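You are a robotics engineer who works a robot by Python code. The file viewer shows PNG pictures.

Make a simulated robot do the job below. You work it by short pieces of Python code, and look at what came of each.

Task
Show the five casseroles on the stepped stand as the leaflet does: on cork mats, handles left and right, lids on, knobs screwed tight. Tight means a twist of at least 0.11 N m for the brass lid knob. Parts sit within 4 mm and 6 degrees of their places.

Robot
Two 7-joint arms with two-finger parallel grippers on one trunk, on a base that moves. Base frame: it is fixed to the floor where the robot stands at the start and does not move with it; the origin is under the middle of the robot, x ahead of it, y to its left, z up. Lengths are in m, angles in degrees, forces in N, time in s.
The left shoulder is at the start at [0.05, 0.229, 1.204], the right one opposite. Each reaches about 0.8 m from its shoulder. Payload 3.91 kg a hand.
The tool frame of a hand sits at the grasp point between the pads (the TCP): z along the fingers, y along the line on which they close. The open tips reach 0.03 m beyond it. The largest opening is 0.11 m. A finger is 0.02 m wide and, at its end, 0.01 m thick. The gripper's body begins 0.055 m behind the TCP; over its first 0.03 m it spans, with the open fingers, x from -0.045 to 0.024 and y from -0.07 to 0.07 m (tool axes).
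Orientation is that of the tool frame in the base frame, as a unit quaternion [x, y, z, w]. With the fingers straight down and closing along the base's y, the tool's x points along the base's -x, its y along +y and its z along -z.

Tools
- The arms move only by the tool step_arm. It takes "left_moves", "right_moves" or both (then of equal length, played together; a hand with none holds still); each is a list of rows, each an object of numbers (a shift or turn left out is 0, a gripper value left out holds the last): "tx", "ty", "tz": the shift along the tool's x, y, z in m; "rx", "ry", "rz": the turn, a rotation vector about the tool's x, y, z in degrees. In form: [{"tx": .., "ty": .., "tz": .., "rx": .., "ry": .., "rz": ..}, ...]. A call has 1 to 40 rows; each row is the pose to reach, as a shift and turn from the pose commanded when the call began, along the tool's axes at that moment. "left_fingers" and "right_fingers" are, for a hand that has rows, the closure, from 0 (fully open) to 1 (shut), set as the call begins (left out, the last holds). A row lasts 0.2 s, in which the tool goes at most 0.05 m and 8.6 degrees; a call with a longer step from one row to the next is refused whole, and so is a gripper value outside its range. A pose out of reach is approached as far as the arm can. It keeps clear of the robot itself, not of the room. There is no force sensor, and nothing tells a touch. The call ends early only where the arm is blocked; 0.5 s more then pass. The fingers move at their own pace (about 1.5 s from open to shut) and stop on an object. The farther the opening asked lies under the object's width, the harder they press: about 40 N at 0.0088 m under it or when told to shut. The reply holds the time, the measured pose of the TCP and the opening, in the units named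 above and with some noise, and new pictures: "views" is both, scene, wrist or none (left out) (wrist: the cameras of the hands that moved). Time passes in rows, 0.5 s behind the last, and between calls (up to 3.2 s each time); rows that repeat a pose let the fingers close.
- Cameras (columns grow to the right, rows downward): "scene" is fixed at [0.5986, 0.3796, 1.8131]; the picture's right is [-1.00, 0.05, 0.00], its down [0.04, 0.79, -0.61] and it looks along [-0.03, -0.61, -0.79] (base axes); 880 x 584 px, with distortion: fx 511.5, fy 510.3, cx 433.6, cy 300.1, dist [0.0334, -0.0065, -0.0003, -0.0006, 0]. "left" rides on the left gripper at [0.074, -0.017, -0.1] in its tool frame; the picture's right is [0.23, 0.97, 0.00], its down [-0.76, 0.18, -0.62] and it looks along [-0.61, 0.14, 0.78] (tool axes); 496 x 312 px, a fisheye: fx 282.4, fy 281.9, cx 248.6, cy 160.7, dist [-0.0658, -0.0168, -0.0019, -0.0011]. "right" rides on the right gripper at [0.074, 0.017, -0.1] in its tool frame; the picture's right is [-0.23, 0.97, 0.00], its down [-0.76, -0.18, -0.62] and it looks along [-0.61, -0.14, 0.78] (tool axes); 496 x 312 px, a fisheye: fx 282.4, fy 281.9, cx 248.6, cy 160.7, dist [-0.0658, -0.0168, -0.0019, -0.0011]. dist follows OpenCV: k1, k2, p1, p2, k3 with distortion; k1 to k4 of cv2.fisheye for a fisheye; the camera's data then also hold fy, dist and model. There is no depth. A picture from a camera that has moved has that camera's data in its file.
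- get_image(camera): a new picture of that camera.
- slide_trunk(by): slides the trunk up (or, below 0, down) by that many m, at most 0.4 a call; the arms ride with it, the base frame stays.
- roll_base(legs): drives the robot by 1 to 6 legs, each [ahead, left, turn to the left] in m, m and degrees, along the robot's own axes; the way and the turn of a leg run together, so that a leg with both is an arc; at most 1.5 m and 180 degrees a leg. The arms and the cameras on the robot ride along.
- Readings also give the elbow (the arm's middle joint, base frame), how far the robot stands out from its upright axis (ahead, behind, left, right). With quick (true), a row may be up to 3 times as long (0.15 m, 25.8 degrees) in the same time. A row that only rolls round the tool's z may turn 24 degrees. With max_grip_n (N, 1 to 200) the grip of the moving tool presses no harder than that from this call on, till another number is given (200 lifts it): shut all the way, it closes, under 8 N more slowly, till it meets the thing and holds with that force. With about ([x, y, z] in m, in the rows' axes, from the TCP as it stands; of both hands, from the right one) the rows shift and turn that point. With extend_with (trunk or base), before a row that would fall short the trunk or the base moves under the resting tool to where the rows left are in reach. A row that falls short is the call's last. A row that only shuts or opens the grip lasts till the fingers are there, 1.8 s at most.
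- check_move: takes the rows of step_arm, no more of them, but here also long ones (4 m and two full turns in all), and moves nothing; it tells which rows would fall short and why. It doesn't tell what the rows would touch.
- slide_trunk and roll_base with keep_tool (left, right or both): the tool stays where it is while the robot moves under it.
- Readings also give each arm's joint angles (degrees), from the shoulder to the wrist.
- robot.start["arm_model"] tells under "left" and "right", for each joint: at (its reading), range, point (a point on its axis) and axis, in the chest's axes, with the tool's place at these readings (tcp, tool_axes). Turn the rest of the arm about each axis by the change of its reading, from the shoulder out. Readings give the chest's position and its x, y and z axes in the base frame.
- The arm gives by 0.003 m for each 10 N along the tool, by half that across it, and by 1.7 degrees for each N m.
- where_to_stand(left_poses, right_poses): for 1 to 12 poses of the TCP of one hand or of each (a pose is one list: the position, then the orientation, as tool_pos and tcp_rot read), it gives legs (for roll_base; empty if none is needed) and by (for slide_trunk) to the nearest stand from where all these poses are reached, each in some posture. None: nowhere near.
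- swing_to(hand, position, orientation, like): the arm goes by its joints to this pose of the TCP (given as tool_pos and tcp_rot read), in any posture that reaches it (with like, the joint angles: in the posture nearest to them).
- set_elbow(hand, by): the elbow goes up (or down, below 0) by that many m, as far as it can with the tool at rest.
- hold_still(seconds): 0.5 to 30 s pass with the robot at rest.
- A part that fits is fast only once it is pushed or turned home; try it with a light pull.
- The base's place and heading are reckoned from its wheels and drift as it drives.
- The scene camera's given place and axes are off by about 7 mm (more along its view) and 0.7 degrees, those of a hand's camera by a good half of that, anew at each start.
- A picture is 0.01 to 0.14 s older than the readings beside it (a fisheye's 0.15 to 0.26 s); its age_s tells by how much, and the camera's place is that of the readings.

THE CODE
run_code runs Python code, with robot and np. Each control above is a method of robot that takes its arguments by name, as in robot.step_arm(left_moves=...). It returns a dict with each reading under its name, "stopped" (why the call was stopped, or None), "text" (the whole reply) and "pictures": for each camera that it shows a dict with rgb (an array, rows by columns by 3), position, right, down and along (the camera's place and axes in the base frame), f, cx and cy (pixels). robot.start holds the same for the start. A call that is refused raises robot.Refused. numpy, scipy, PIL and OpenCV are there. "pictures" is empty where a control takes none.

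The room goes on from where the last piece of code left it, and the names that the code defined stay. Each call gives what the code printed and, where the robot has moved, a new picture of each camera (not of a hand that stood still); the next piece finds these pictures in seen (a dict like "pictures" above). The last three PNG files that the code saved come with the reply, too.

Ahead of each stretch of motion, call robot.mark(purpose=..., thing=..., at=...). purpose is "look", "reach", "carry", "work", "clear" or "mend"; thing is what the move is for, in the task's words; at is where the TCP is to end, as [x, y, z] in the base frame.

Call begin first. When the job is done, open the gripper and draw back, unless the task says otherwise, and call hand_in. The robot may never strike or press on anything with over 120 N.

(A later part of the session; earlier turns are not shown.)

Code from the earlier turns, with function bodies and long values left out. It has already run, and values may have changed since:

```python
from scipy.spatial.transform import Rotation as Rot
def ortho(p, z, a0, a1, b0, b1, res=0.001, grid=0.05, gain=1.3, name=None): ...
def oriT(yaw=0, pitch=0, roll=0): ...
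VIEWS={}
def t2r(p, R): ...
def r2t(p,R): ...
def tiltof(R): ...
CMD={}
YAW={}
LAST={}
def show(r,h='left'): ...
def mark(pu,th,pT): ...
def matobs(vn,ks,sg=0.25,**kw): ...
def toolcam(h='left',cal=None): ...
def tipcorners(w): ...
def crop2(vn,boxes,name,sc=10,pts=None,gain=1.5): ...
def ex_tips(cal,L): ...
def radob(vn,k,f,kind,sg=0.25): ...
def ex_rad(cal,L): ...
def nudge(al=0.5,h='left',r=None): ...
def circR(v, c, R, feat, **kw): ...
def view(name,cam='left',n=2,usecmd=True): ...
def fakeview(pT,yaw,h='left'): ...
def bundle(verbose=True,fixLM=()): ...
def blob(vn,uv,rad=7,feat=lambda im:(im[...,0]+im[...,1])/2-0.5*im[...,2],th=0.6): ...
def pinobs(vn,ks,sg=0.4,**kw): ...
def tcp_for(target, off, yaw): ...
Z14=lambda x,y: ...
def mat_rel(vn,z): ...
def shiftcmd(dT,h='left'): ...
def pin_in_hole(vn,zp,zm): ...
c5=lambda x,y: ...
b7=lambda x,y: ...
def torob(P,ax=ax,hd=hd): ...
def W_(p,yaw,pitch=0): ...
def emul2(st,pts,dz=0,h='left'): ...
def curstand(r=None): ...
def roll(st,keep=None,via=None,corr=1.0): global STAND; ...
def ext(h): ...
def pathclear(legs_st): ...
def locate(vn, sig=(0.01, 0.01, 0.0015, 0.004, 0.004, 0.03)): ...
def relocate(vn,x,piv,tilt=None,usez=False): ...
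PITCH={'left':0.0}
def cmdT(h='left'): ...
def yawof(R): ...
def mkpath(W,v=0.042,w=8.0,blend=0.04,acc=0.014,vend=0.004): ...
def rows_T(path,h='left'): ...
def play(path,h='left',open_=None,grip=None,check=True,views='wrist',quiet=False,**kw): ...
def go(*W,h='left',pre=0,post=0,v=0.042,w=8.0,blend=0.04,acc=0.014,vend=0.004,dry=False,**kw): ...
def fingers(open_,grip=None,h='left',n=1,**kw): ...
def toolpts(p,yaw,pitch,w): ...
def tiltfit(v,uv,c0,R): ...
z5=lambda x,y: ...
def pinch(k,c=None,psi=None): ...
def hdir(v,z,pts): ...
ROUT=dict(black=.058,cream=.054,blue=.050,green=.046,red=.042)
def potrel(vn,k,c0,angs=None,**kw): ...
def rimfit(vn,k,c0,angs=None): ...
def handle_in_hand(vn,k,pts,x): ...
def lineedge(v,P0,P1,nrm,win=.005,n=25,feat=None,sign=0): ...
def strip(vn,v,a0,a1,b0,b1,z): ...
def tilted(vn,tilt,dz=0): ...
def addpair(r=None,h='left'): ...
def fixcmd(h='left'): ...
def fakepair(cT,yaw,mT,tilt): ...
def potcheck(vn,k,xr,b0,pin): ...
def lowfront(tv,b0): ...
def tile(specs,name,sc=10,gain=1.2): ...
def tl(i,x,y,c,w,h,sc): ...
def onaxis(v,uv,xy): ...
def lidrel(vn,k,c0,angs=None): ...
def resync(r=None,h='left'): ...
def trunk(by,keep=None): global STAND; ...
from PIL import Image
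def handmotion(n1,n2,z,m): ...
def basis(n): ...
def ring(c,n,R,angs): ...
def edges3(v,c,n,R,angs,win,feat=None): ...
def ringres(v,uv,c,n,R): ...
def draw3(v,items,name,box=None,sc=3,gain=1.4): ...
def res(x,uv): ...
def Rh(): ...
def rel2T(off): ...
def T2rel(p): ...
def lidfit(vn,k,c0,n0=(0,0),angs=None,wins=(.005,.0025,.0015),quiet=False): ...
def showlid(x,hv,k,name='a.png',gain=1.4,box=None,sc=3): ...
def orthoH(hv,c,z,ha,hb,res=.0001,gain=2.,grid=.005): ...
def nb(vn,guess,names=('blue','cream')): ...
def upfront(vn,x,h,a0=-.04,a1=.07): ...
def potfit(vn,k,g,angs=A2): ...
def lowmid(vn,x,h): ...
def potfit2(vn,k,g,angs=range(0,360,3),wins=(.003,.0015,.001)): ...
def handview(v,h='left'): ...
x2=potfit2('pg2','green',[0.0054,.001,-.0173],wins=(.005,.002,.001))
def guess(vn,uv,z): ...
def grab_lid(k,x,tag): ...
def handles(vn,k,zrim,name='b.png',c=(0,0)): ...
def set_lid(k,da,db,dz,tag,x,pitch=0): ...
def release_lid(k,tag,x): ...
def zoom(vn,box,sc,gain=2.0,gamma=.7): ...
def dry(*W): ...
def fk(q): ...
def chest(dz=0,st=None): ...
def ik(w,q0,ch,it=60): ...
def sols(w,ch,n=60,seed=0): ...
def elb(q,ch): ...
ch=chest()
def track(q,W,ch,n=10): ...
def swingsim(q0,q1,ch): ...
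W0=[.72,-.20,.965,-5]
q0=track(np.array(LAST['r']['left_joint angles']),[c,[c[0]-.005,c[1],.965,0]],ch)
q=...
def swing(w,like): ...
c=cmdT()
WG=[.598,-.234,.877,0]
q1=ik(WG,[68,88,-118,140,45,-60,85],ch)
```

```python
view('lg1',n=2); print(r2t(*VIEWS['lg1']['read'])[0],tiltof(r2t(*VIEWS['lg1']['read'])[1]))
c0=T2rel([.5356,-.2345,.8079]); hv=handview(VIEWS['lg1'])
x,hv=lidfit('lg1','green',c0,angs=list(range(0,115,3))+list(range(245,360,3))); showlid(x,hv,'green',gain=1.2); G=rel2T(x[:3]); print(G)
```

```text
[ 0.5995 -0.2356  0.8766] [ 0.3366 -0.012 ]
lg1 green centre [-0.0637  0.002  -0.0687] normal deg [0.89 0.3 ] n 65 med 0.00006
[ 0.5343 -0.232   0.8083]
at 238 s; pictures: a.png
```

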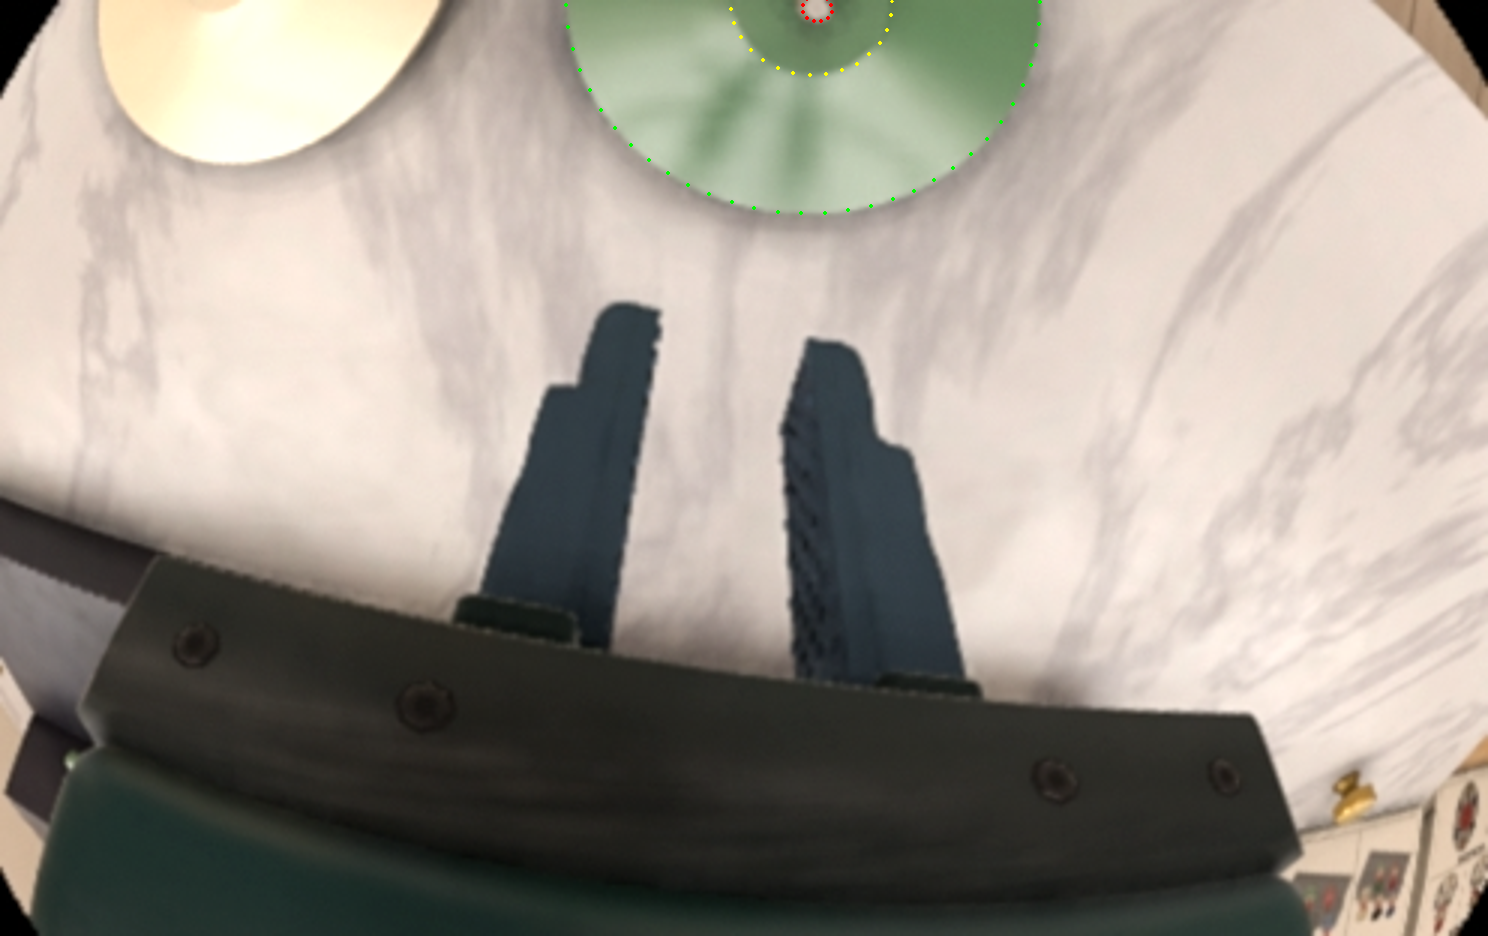

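```python
app=[[.565,G[1],.8615,0],[.546,G[1],.8545,0],[.5355,G[1],.8522,0],[.535,G[1],.8488,0]]
dry(*app,[.54,G[1],.853,0],[.58,-.24,.87,0],[.66,-.30,.91,0],[.73,-.35,.955,0],[.806,-.399,.955,0],[.806,-.399,.923,0])
mark('reach','green lid',app[-1])
pth=np.array([[.588,-.2334,.8725,0,0],[.574,-.2326,.8660,0,0],[.560,G[1],.8597,0,0],[.548,G[1],.8552,0,0],[.540,G[1],.8532,0,0],[.536,G[1],.8520,0,0],[.535,G[1],.8502,0,0],[.535,G[1],.8487,0,0]])
play(pth)
```

```text
10 every row is in reach
t 240.2 stop None | meas [ 0.5348 -0.2328  0.8485] yaw 0.21 tilt [0.22 0.05] | cmd [ 0.535  -0.232   0.8487  0.    ] | d(mm) [-0.2 -0.9 -0.2] | w 0.0238 
   q [47.6, 88.0, -111.5, 143.9, 30.5, -59.3, 102.9] elbow [0.5794 0.0141 1.2088] chest z 1.232
at 240 s; pictures: scene, left
```

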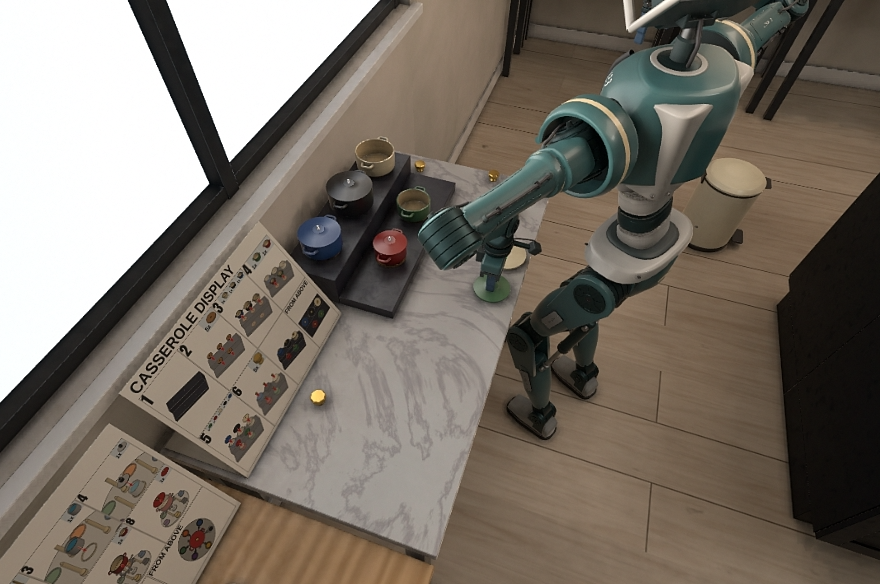

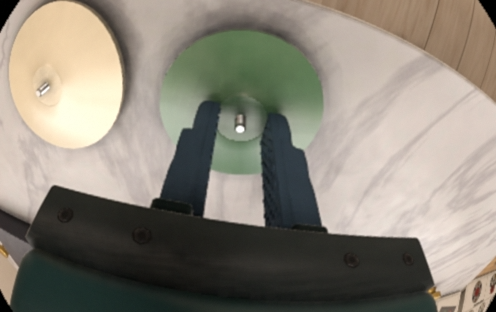

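```python
view('lg2',n=2); x,hv=lidfit('lg2','green',[0,0,-.0416])
assert x[2]>-.0421 and abs(x[0])<.003
fingers(0.0,200)
view('lg3',n=2); XL,hv=lidfit('lg3','green',[x[0],0,-.0416]); assert XL[2]>-.0421
c=cmdT(); mark('carry','green lid',[.806,-.3995,.9245]); T=[.806-XL[0],-.3995]
go([c[0]+.007,c[1],.8537,0],[.58,-.236,.87,0],[.66,-.30,.91,0],[.735,-.36,.955,0],[T[0],T[1],.955,0],[T[0],T[1],.939,0],post=0,v=.026,acc=.006,vend=.003,blend=.03)
```

```text
lg2 green centre [-0.0007 -0.0005 -0.0421] normal deg [0.26 0.  ] n 71 med 0.00016
t 241.0 stop None | meas [ 0.5342 -0.2327  0.8491] yaw 0.21 tilt [0.22 0.05] | cmd [ 0.535  -0.232   0.8487  0.    ] | d(mm) [-0.8 -0.7  0.4] | w 0.0052 
   q [47.5, 88.1, -111.6, 143.9, 30.3, -59.3, 103.0] elbow [0.5794 0.0141 1.2088] chest z 1.232
lg3 green centre [ 0.0004  0.0003 -0.0416] normal deg [0.44 0.45] n 80 med 0.00011
t 245.0 stop None | meas [ 0.8059 -0.3999  0.9402] yaw 0.21 tilt [0.22 0.05] | cmd [ 0.8056 -0.3995  0.939   0.    ] | d(mm) [ 0.3 -0.4  1.2] | w 0.0051 
   q [74.4, 55.5, -87.7, 98.3, 79.5, -80.8, 72.3] elbow [ 0.6967 -0.1227  1.1806] chest z 1.232
at 245 s; pictures: scene, left
```

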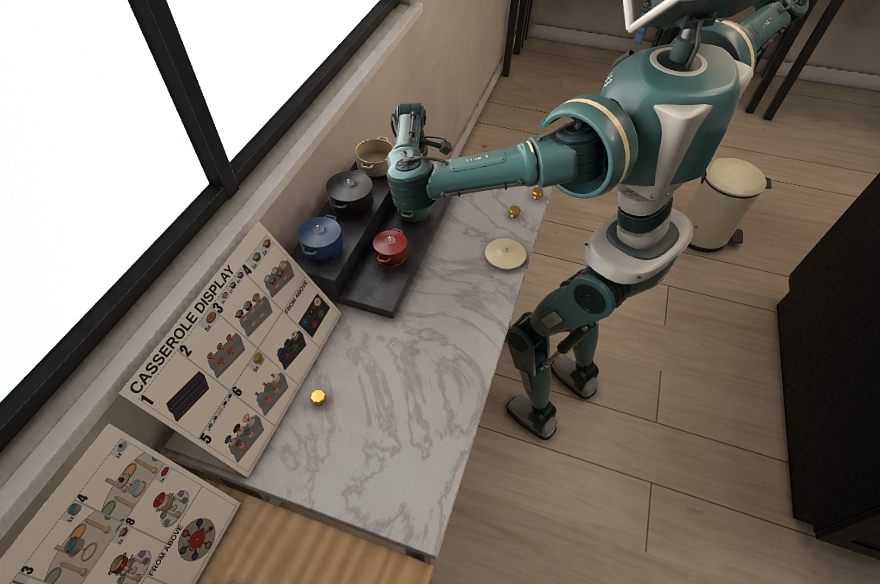

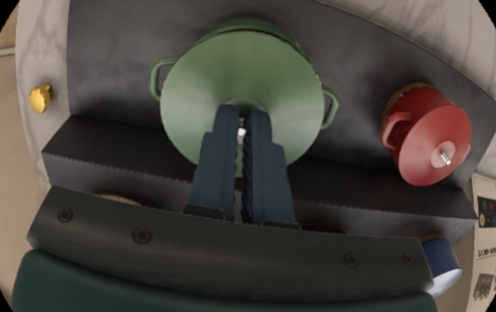

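```python
view('lg5',n=4); XL,hv=lidfit('lg5','green',XL[:3],XL[3:]); showlid(XL,hv,'green',gain=1.8)
xr,_=lidfit('lg5','red',[0,.1685,-.059],angs=range(0,360,3),wins=(.006,.003,.0015)); print(r2t(*VIEWS['lg5']['read'])[0],tiltof(r2t(*VIEWS['lg5']['read'])[1]))
handles('lg5','green',-.0622)
h1=handview(VIEWS['pg1b']); ortho(h1,-.0613-.006,-.07,.07,-.03,.03,res=.00015,grid=.005,gain=1.8,name='c.png')
```

```text
lg5 green centre [-0.0001  0.0003 -0.0413] normal deg [-1.2   0.53] n 78 med 0.00016
lg5 red centre [-0.0013  0.1683 -0.0599] normal deg [ 0.76 -0.29] n 107 med 0.00009
[ 0.8073 -0.401   0.9408] [ 0.3151 -0.0979]
at 245 s; pictures: a.png, b.png, c.png
```

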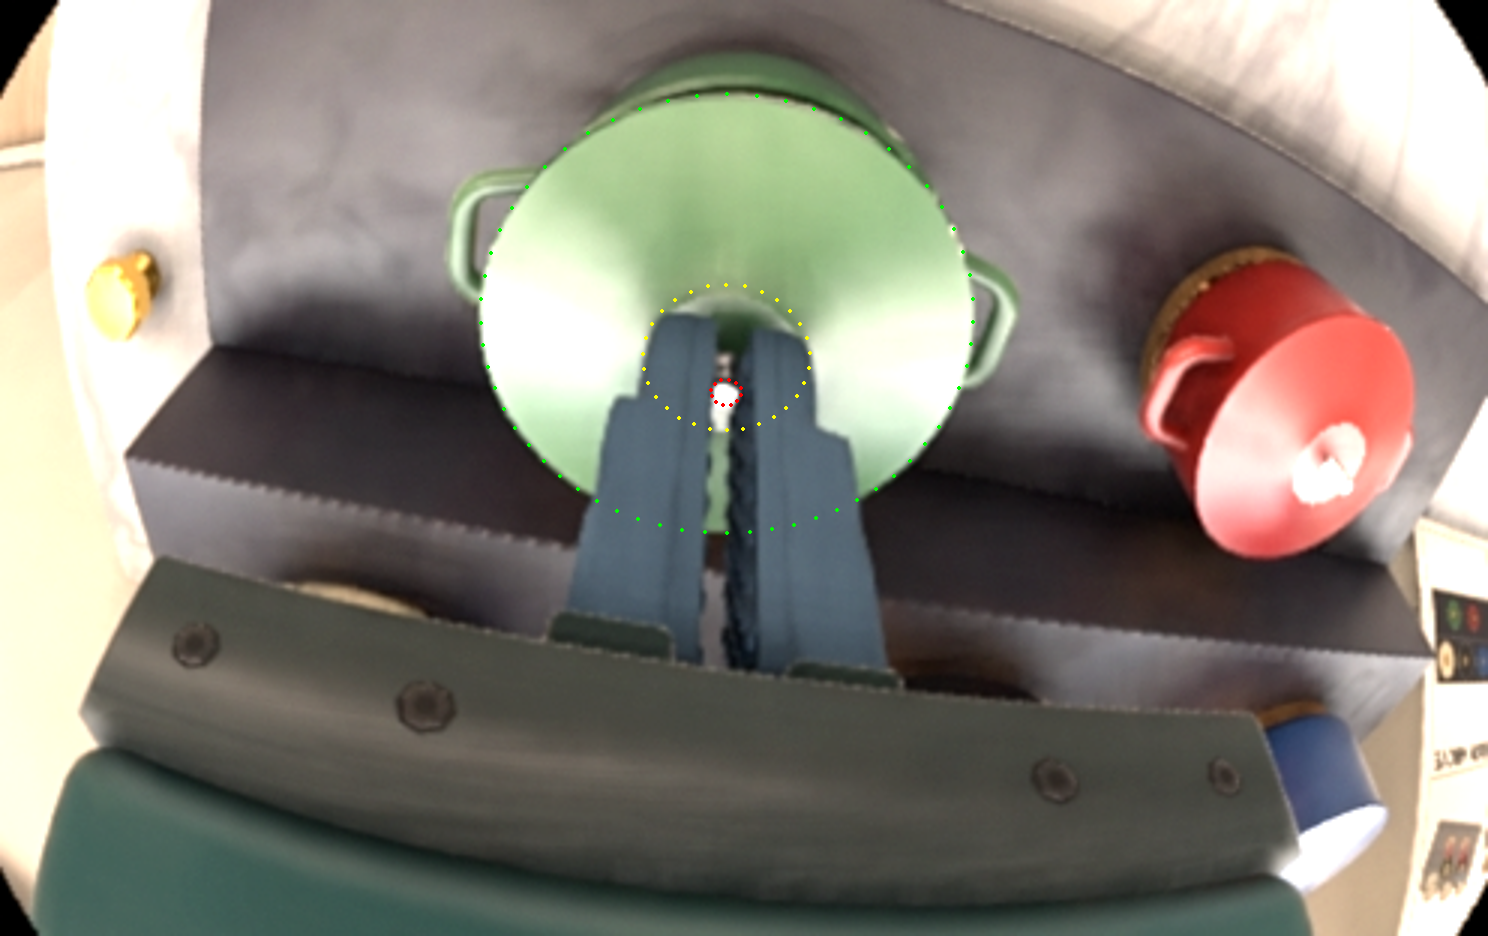

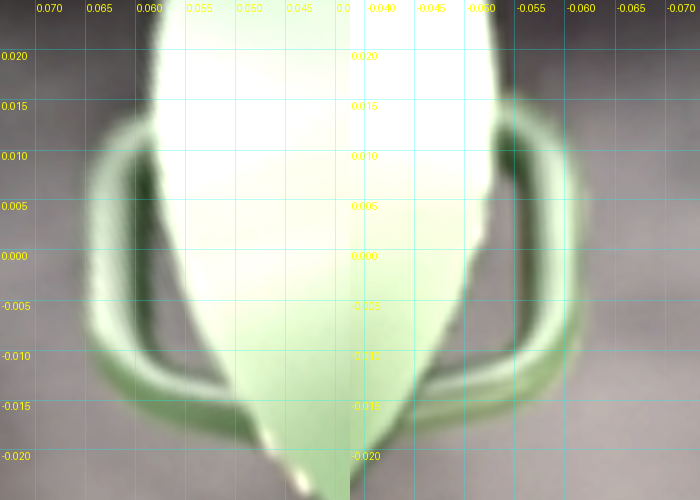

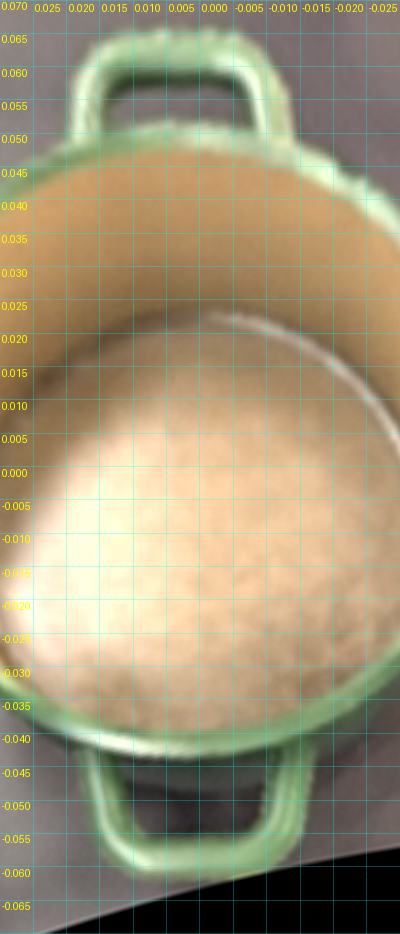

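```python
XL=set_lid('green',-.0008,.0002,-.0155,'lg6',np.array([.0002,.0003,-.0413,0,0]))
xr,_=lidfit('lg6','red',[0,.1685,-.045],angs=range(0,360,3),wins=(.004,.002,.0015)); print('green minus red lid',XL[:3]-xr[:3])
handles('lg6','green',XL[2]-.0065)
```

```text
t 246.3 stop None | meas [ 0.8052 -0.3985  0.9238] yaw 0.21 tilt [0.09 0.14] | cmd [ 0.8048 -0.3993  0.9235  0.    ] | d(mm) [0.4 0.8 0.3] | w 0.0051 
   q [72.8, 54.9, -88.2, 97.2, 78.4, -79.2, 72.1] elbow [ 0.6978 -0.126   1.1743] chest z 1.2321
lg6 green centre [ 0.0005  0.0001 -0.0412] normal deg [0.37 0.02] n 87 med 0.00006
lg6 red centre [-0.0002  0.1684 -0.0446] normal deg [ 0.64 -0.2 ] n 102 med 0.00009
green minus red lid [ 0.0006 -0.1682  0.0033]
at 246 s; pictures: scene, left, a.png, b.png
```

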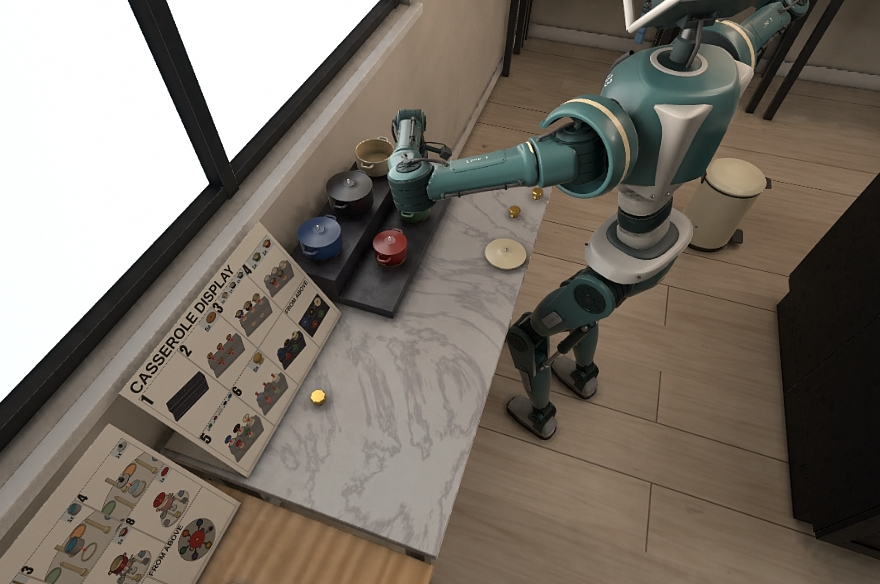

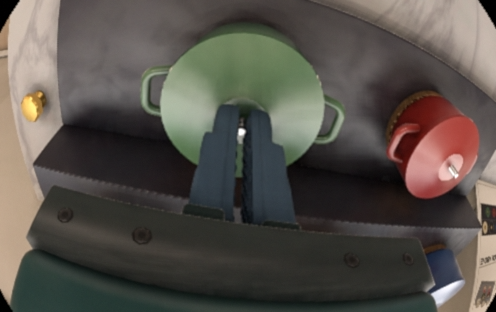

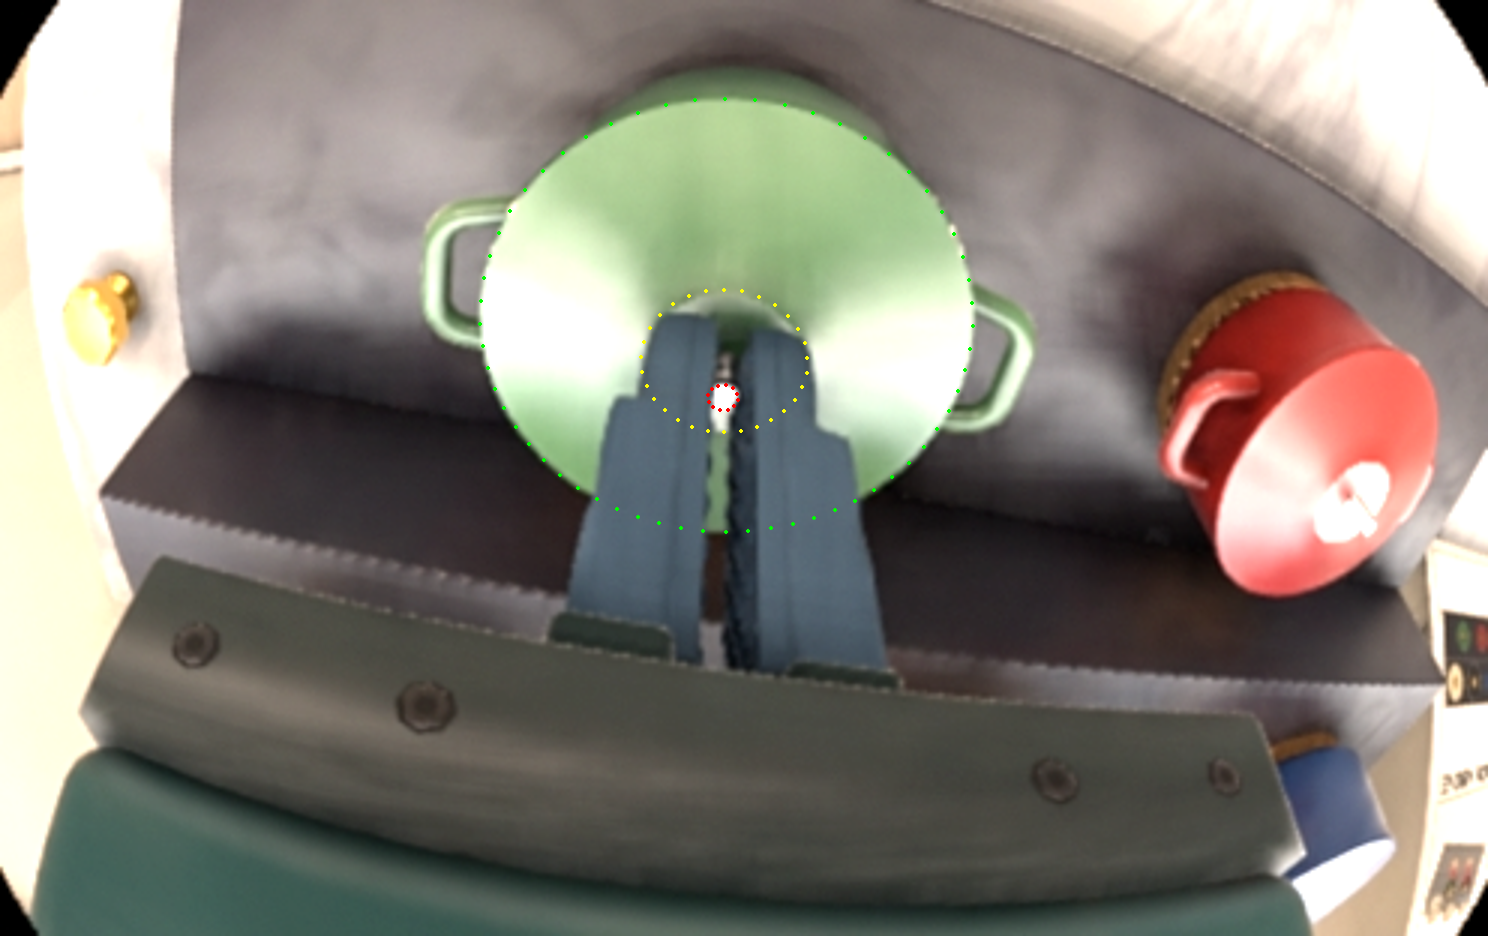

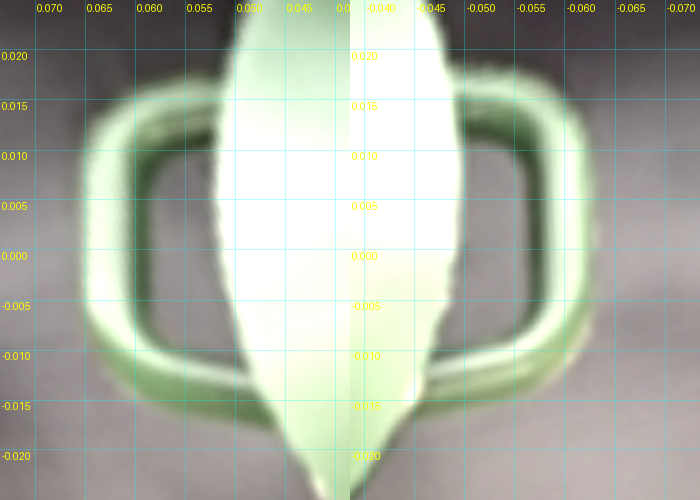

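```python
x,_=lidfit('lg3','cream',[-.003,-.125,-.0416],angs=range(0,360,3),wins=(.005,.002,.0015)); GC=np.array([.535,-.232,.8487])+x[:3]; print(GC)
c=cmdT(); mark('clear','green lid',[c[0],c[1],.96])
play(np.array([np.r_[c,0]+[0,0,z,0,0] for z in (.001,.0025,.005)]),open_=.024,quiet=True,views='none')
mark('reach','cream lid',[GC[0],GC[1],.85])
go([c[0],c[1],.965,0],[.70,-.385,.945,-6],[.60,-.365,.885,-12],[GC[0]+.003,GC[1],.8645,-15],[GC[0],GC[1],.862,-15],post=0)
```

```text
lg3 cream centre [-0.0033 -0.1251 -0.0419] normal deg [ 0.34 -0.08] n 116 med 0.00008
[ 0.5317 -0.3571  0.8068]
t 249.6 stop None | meas [ 0.5329 -0.3595  0.8605] yaw -14.65 tilt [0.11 0.12] | cmd [  0.5317  -0.3571   0.862  -15.    ] | d(mm) [ 1.2 -2.4 -1.5] | w 0.0236 
   q [54.0, 58.0, -104.3, 141.0, 42.2, -79.3, 104.4] elbow [ 0.6648 -0.0928  1.1204] chest z 1.2321
at 250 s; pictures: scene, left
```

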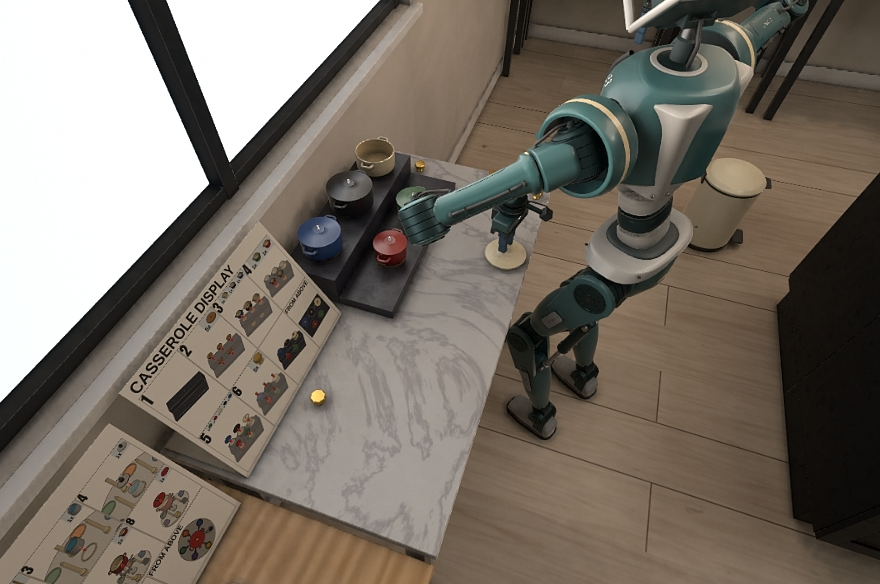

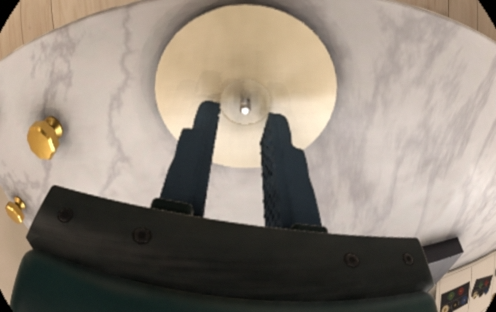

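```python
view('lc1',n=2); x,hv=lidfit('lc1','cream',[0,0,-.054]); print(rel2T(x[:3]), r2t(*VIEWS['lc1']['read'])[0]); showlid(x,hv,'cream','b.png',gain=1.0)
assert abs(x[0])<.005 and abs(x[1])<.005 and abs(x[2]+.054)<.004
XL=grab_lid('cream',x,'lc')
```

```text
lc1 cream centre [-0.0057  0.0008 -0.0535] normal deg [ 0.14 -0.11] n 85 med 0.00006
[ 0.5263 -0.3549  0.8085] [ 0.5331 -0.36    0.8607]
Traceback (most recent call last):
  File "code168", line 2, in <module>
    assert abs(x[0])<.005 and abs(x[1])<.005 and abs(x[2]+.054)<.004
           ^^^^^^^^^^^^^^^^^^^^^^^^^^^^^^^^^^^^^^^^^^^^^^^^^^^^^^^^^
AssertionError
at 250 s; pictures: b.png
```

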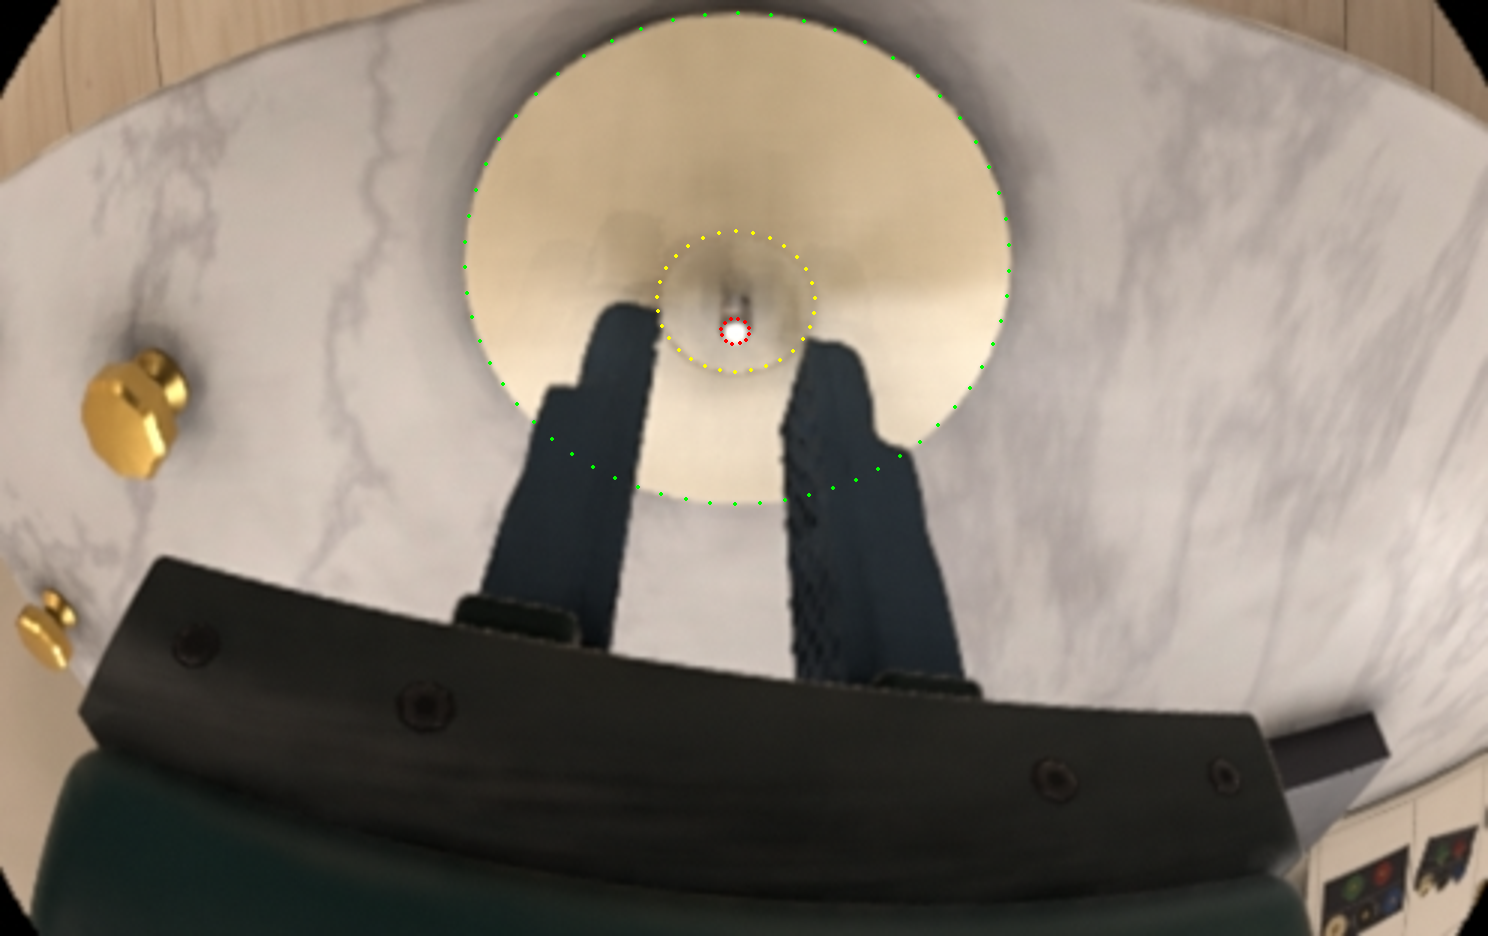

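```python
XL=grab_lid('cream',x+[.001,-.001,0,0,0],'lc')
```

```text
NOT MOVED: left hand would fall short: row 2, 3, 4 (row 2: the arm would meet the robot's body; short by 0.005 m and 0.0 degrees; the last pose is in reach with the trunk moved by -0.4 m; with extend_with the robot looks for a place from which the rows are in reach)
Traceback (most recent call last):
  File "code169", line 1, in <module>
    XL=grab_lid('cream',x+[.001,-.001,0,0,0],'lc')
  File "code143", line 3, in grab_lid
    go(np.r_[rel2T([x[0],x[1],x[2]+.052]),y],P,post=1,v=.012,acc=.008,vend=.003,blend=.004)
    ~~^^^^^^^^^^^^^^^^^^^^^^^^^^^^^^^^^^^^^^^^^^^^^^^^^^^^^^^^^^^^^^^^^^^^^^^^^^^^^^^^^^^^^
  File "code50", line 60, in go
    return play(path,h,**kw)
  File "code50", line 44, in play
    if 'every row is in reach' not in q['text']: print('NOT MOVED:',q['text']); raise RuntimeError('reach')
                                                                                ^^^^^^^^^^^^^^^^^^^^^^^^^^^
RuntimeError: reach
at 250 s; pictures: scene
```

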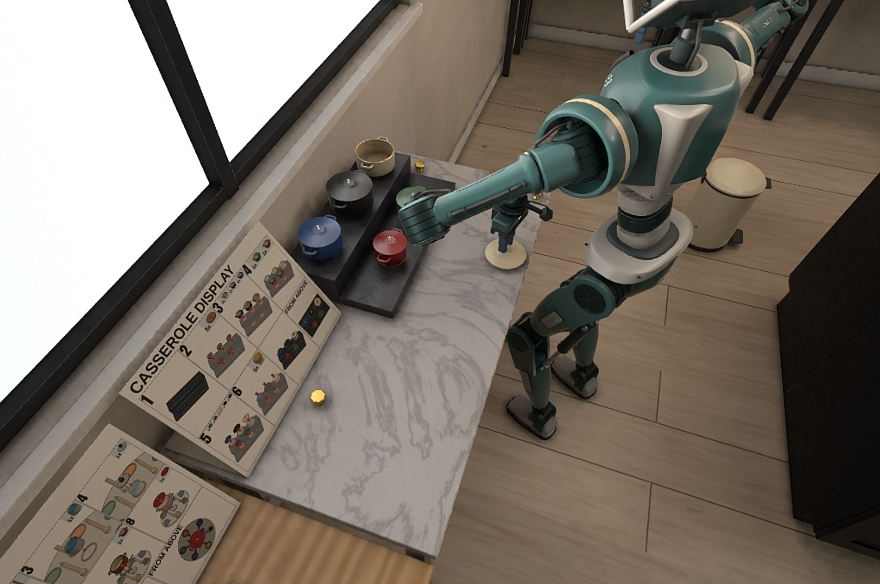

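```python
for y in (-35,-45,-55): dry([.529,-.3574,.859,y],[.528,-.3574,.849,y],[.532,-.358,.86,y],[.60,-.38,.89,y+5],[.70,-.43,.96,-30],[.84,-.47,1.02,-10],[.947,-.48,1.02,0],[.947,-.48,.99,0])
mark('reach','cream lid',[.529,-.3574,.85])
go([.529,-.3574,.859,-45],post=0)
```

```text
8 every row is in reach
8 every row is in reach
8 every row is in reach
t 251.2 stop None | meas [ 0.5288 -0.3589  0.8575] yaw -44.80 tilt [ 0.07 -0.25] | cmd [  0.529   -0.3574   0.859  -45.    ] | d(mm) [-0.2 -1.5 -1.5] | w 0.0236 
   q [59.4, 56.5, -111.3, 141.2, 41.4, -76.9, 77.9] elbow [ 0.6737 -0.108   1.1324] chest z 1.2321
at 251 s; pictures: scene, left
```

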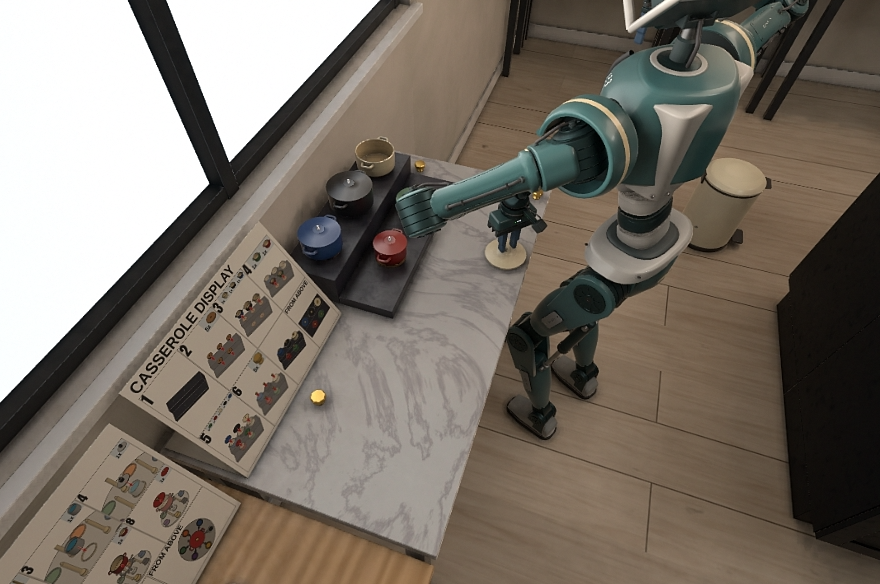

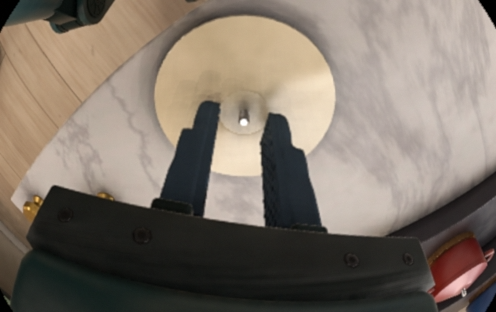

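```python
view('lc1',n=2); x,hv=lidfit('lc1','cream',[0,0,-.050]); print(rel2T(x[:3]))
y=cmdT()[3]; P=np.r_[rel2T([x[0],x[1],x[2]+.0404]),y]; mark('reach','cream lid',P)
go(np.r_[P[:2],P[2]+.005,y],P,post=1,v=.006,acc=.005,vend=.003,blend=.002)
view('lc2',n=2); x2,hv=lidfit('lc2','cream',[0,0,-.0416]); assert x2[2]>-.0422 and abs(x2[0])<.003
fingers(0.0,200)
view('lc3',n=2); XL,hv=lidfit('lc3','cream',[x2[0],0,-.0416]); showlid(XL,hv,'cream',gain=1.0)
```

```text
lc1 cream centre [ 0.0002  0.0014 -0.0515] normal deg [ 0.43 -0.38] n 86 med 0.00008
[ 0.5301 -0.3566  0.8075]
t 252.2 stop None | meas [ 0.5296 -0.3573  0.849 ] yaw -44.71 tilt [ 0.09 -0.13] | cmd [  0.5301  -0.3566   0.8479 -45.    ] | d(mm) [-0.5 -0.7  1.1] | w 0.0236 
   q [58.4, 56.5, -111.7, 139.8, 40.3, -75.8, 77.4] elbow [ 0.6703 -0.1041  1.128 ] chest z 1.2321
lc2 cream centre [ 0.0007  0.0002 -0.0423] normal deg [-0.01 -0.44] n 87 med 0.00006
Traceback (most recent call last):
  File "code171", line 4, in <module>
    view('lc2',n=2); x2,hv=lidfit('lc2','cream',[0,0,-.0416]); assert x2[2]>-.0422 and abs(x2[0])<.003
                                                                      ^^^^^^^^^^^^^^^^^^^^^^^^^^^^^^^^
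AssertionError
at 252 s; pictures: scene, left
```

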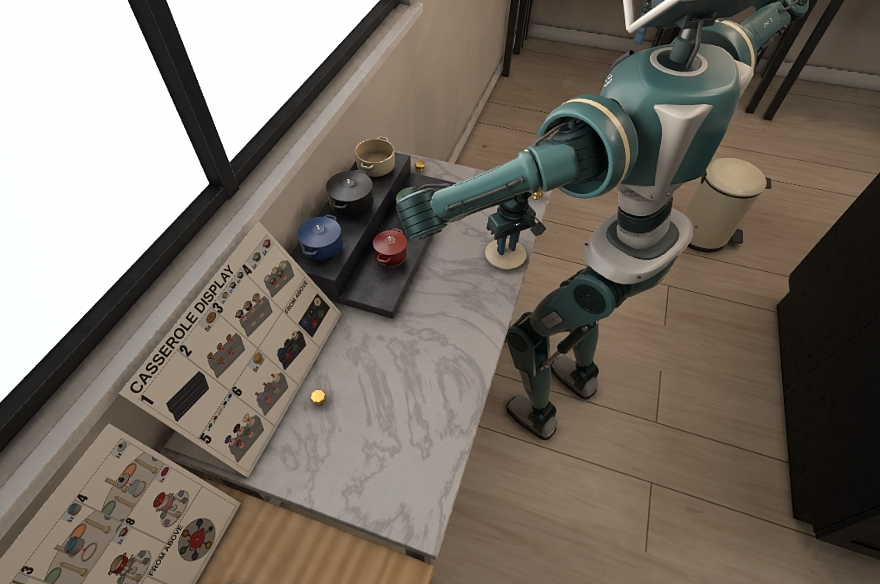

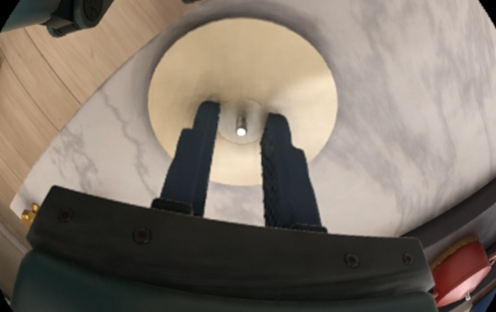

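```python
view('lc2',n=2); x2,hv=lidfit('lc2','cream',[0,0,-.0416]); c=cmdT()
dz=-.001 if x2[2]<-.0418 else 0
play(np.array([np.r_[c,0]+[0,0,dz,0,0]]*4),open_=0.0,grip=200)
view('lc3',n=2); XL,hv=lidfit('lc3','cream',[x2[0],0,-.0416]); showlid(XL,hv,'cream',gain=1.0)
```

```text
lc2 cream centre [ 0.0007  0.0002 -0.0423] normal deg [ 0.08 -0.4 ] n 87 med 0.00005
t 253.0 stop None | meas [ 0.5296 -0.3576  0.8486] yaw -44.71 tilt [ 0.09 -0.13] | cmd [  0.5301  -0.3566   0.8469 -45.    ] | d(mm) [-0.6 -0.9  1.7] | w 0.005 
   q [58.4, 56.4, -111.7, 139.7, 40.3, -75.7, 77.4] elbow [ 0.6721 -0.1067  1.1261] chest z 1.2321
lc3 cream centre [ 0.0005 -0.     -0.0414] normal deg [ 0.37 -0.35] n 93 med 0.00006
at 253 s; pictures: scene, left, a.png
```

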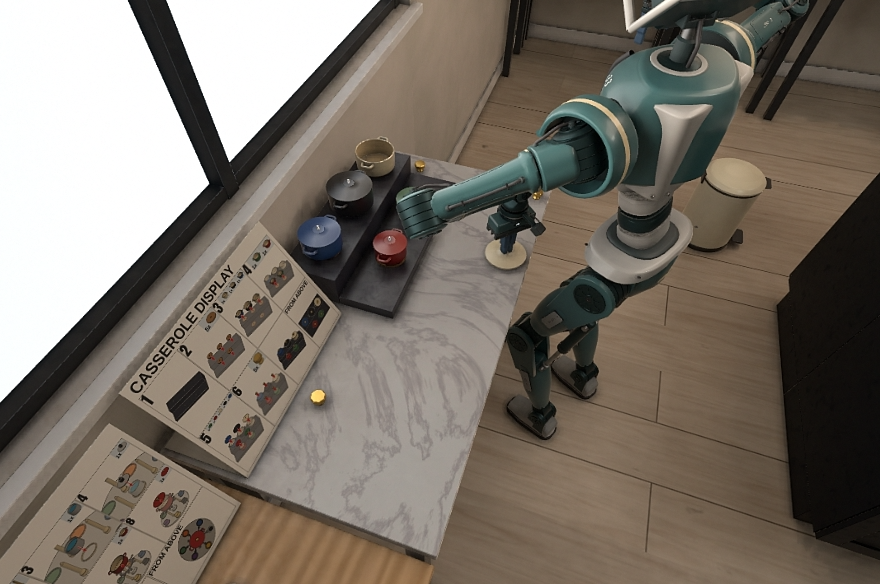

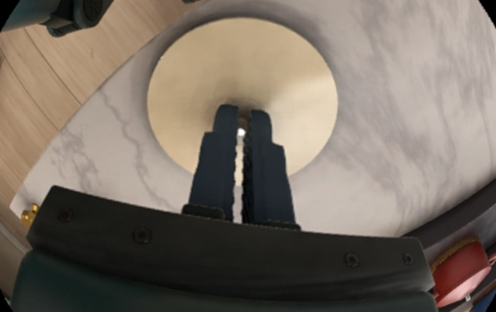

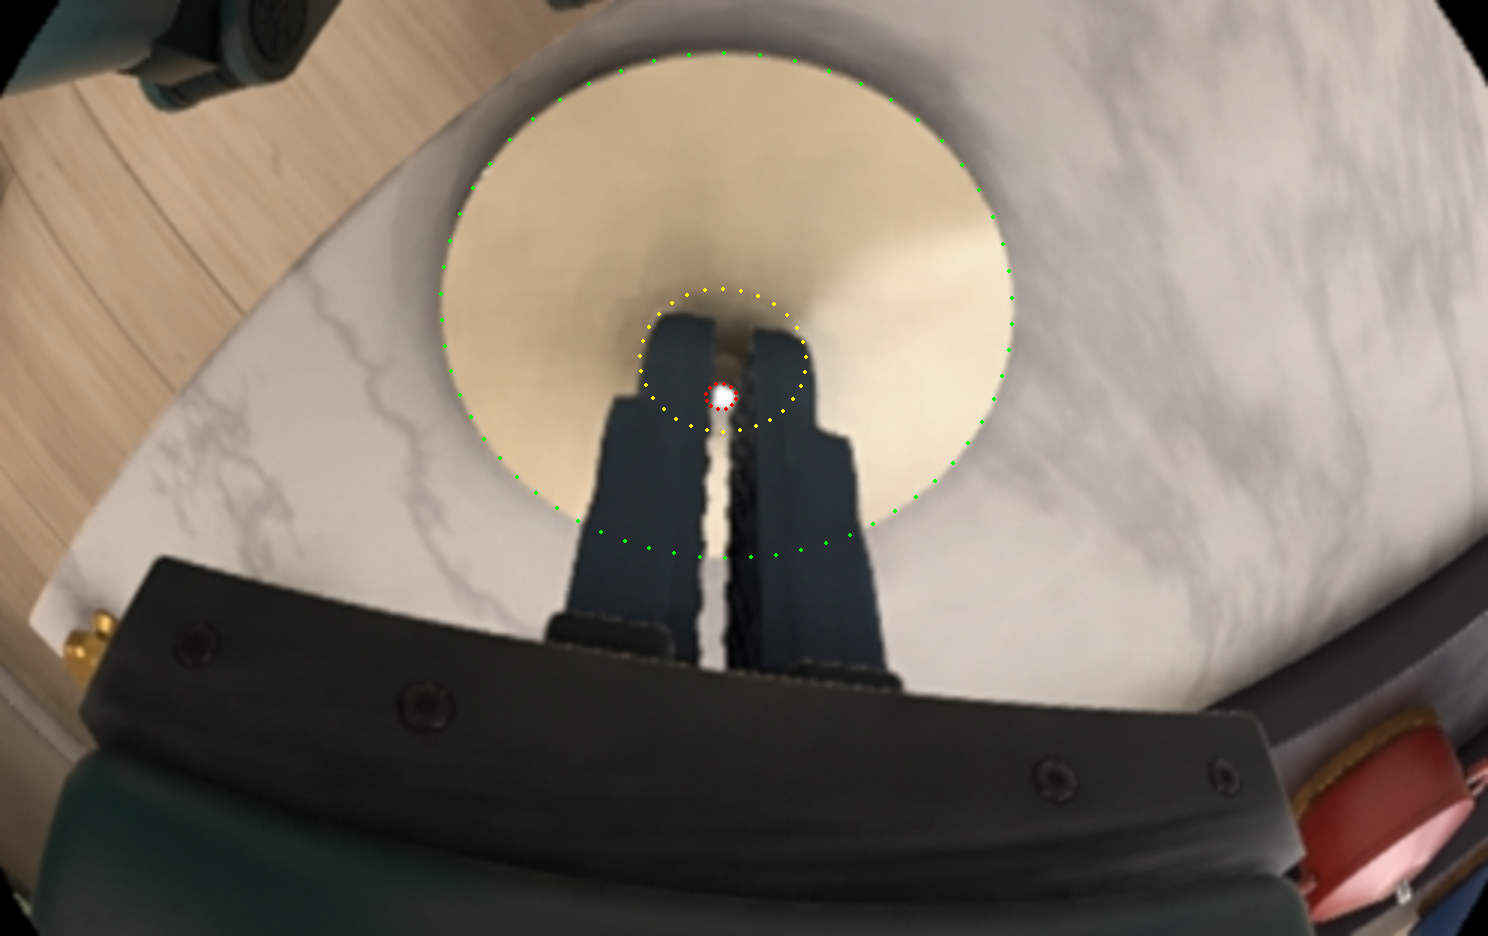

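```python
c=cmdT(); mark('carry','cream lid',[.947,-.4805,.991]); T=[.947-XL[0],-.4805]
go([c[0]+.003,c[1]-.002,.86,-45],[.60,-.40,.895,-38],[.70,-.46,.972,-24],[.83,-.48,1.02,-8],[T[0],T[1],1.02,0],[T[0],T[1],1.005,0],post=0,v=.026,acc=.006,vend=.003,blend=.03)
```

```text
t 258.3 stop None | meas [ 0.9482 -0.4806  1.0064] yaw 0.09 tilt [0.22 0.05] | cmd [ 0.9465 -0.4805  1.005   0.    ] | d(mm) [ 1.6 -0.1  1.4] | w 0.005 
   q [85.6, 26.7, -87.7, 43.9, 86.8, -87.3, 45.9] elbow [ 0.7261 -0.2813  1.2091] chest z 1.2324
at 258 s; pictures: scene, left
```

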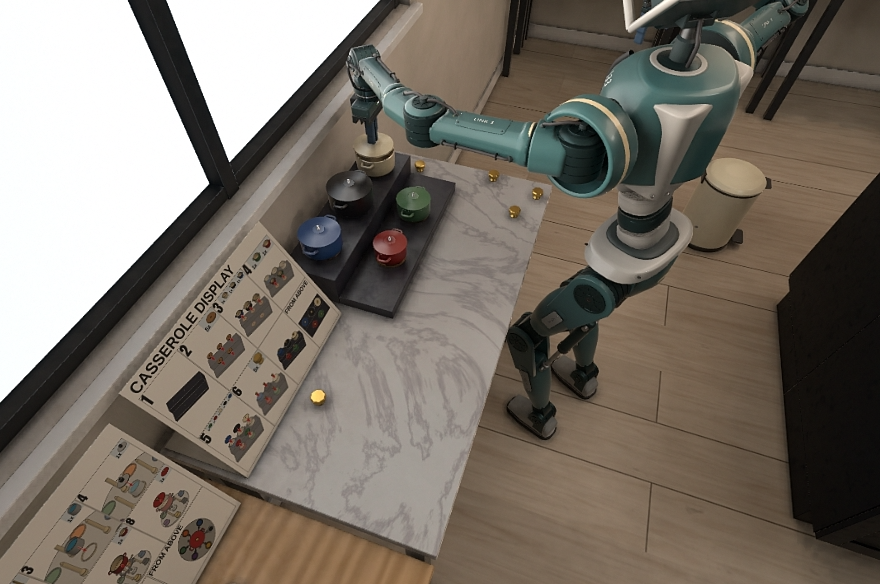

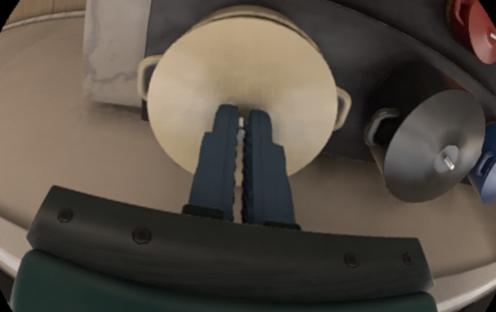

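```python
view('lc5',n=4); XL,hv=lidfit('lc5','cream',XL[:3],XL[3:]); showlid(XL,hv,'cream',gain=1.3)
xk,_=lidfit('lc5','black',[-.001,.1655,-.052],angs=range(0,360,3),wins=(.006,.003,.0015)); print(r2t(*VIEWS['lc5']['read'])[0],tiltof(r2t(*VIEWS['lc5']['read'])[1]))
E=xk[:3]+[.0015,-.1655,-.0105]; print('expected cream rim',E)
def handles(vn,k,zrim,name='b.png',c=(0,0),gain=1.8):
    hv=handview(VIEWS[vn]); R=ROUT[k]+.01
    Image.fromarray(np.hstack([np.array(orthoH(hv,[c[0],c[1]+s*R,0],zrim-.006,.025,.0175,gain=gain))[:500,:350] for s in (1,-1)])).save(name)
handles('lc5','cream',E[2],gain=1.2)
```

```text
lc5 cream centre [ 0.0004  0.     -0.0413] normal deg [ 0.17 -0.25] n 88 med 0.00009
lc5 black centre [-0.0025  0.1661 -0.0523] normal deg [ 0.77 -0.32] n 98 med 0.00012
[ 0.9505 -0.4809  1.0075] [0.2479 0.123 ]
expected cream rim [-0.001   0.0006 -0.0628]
at 258 s; pictures: a.png, b.png
```

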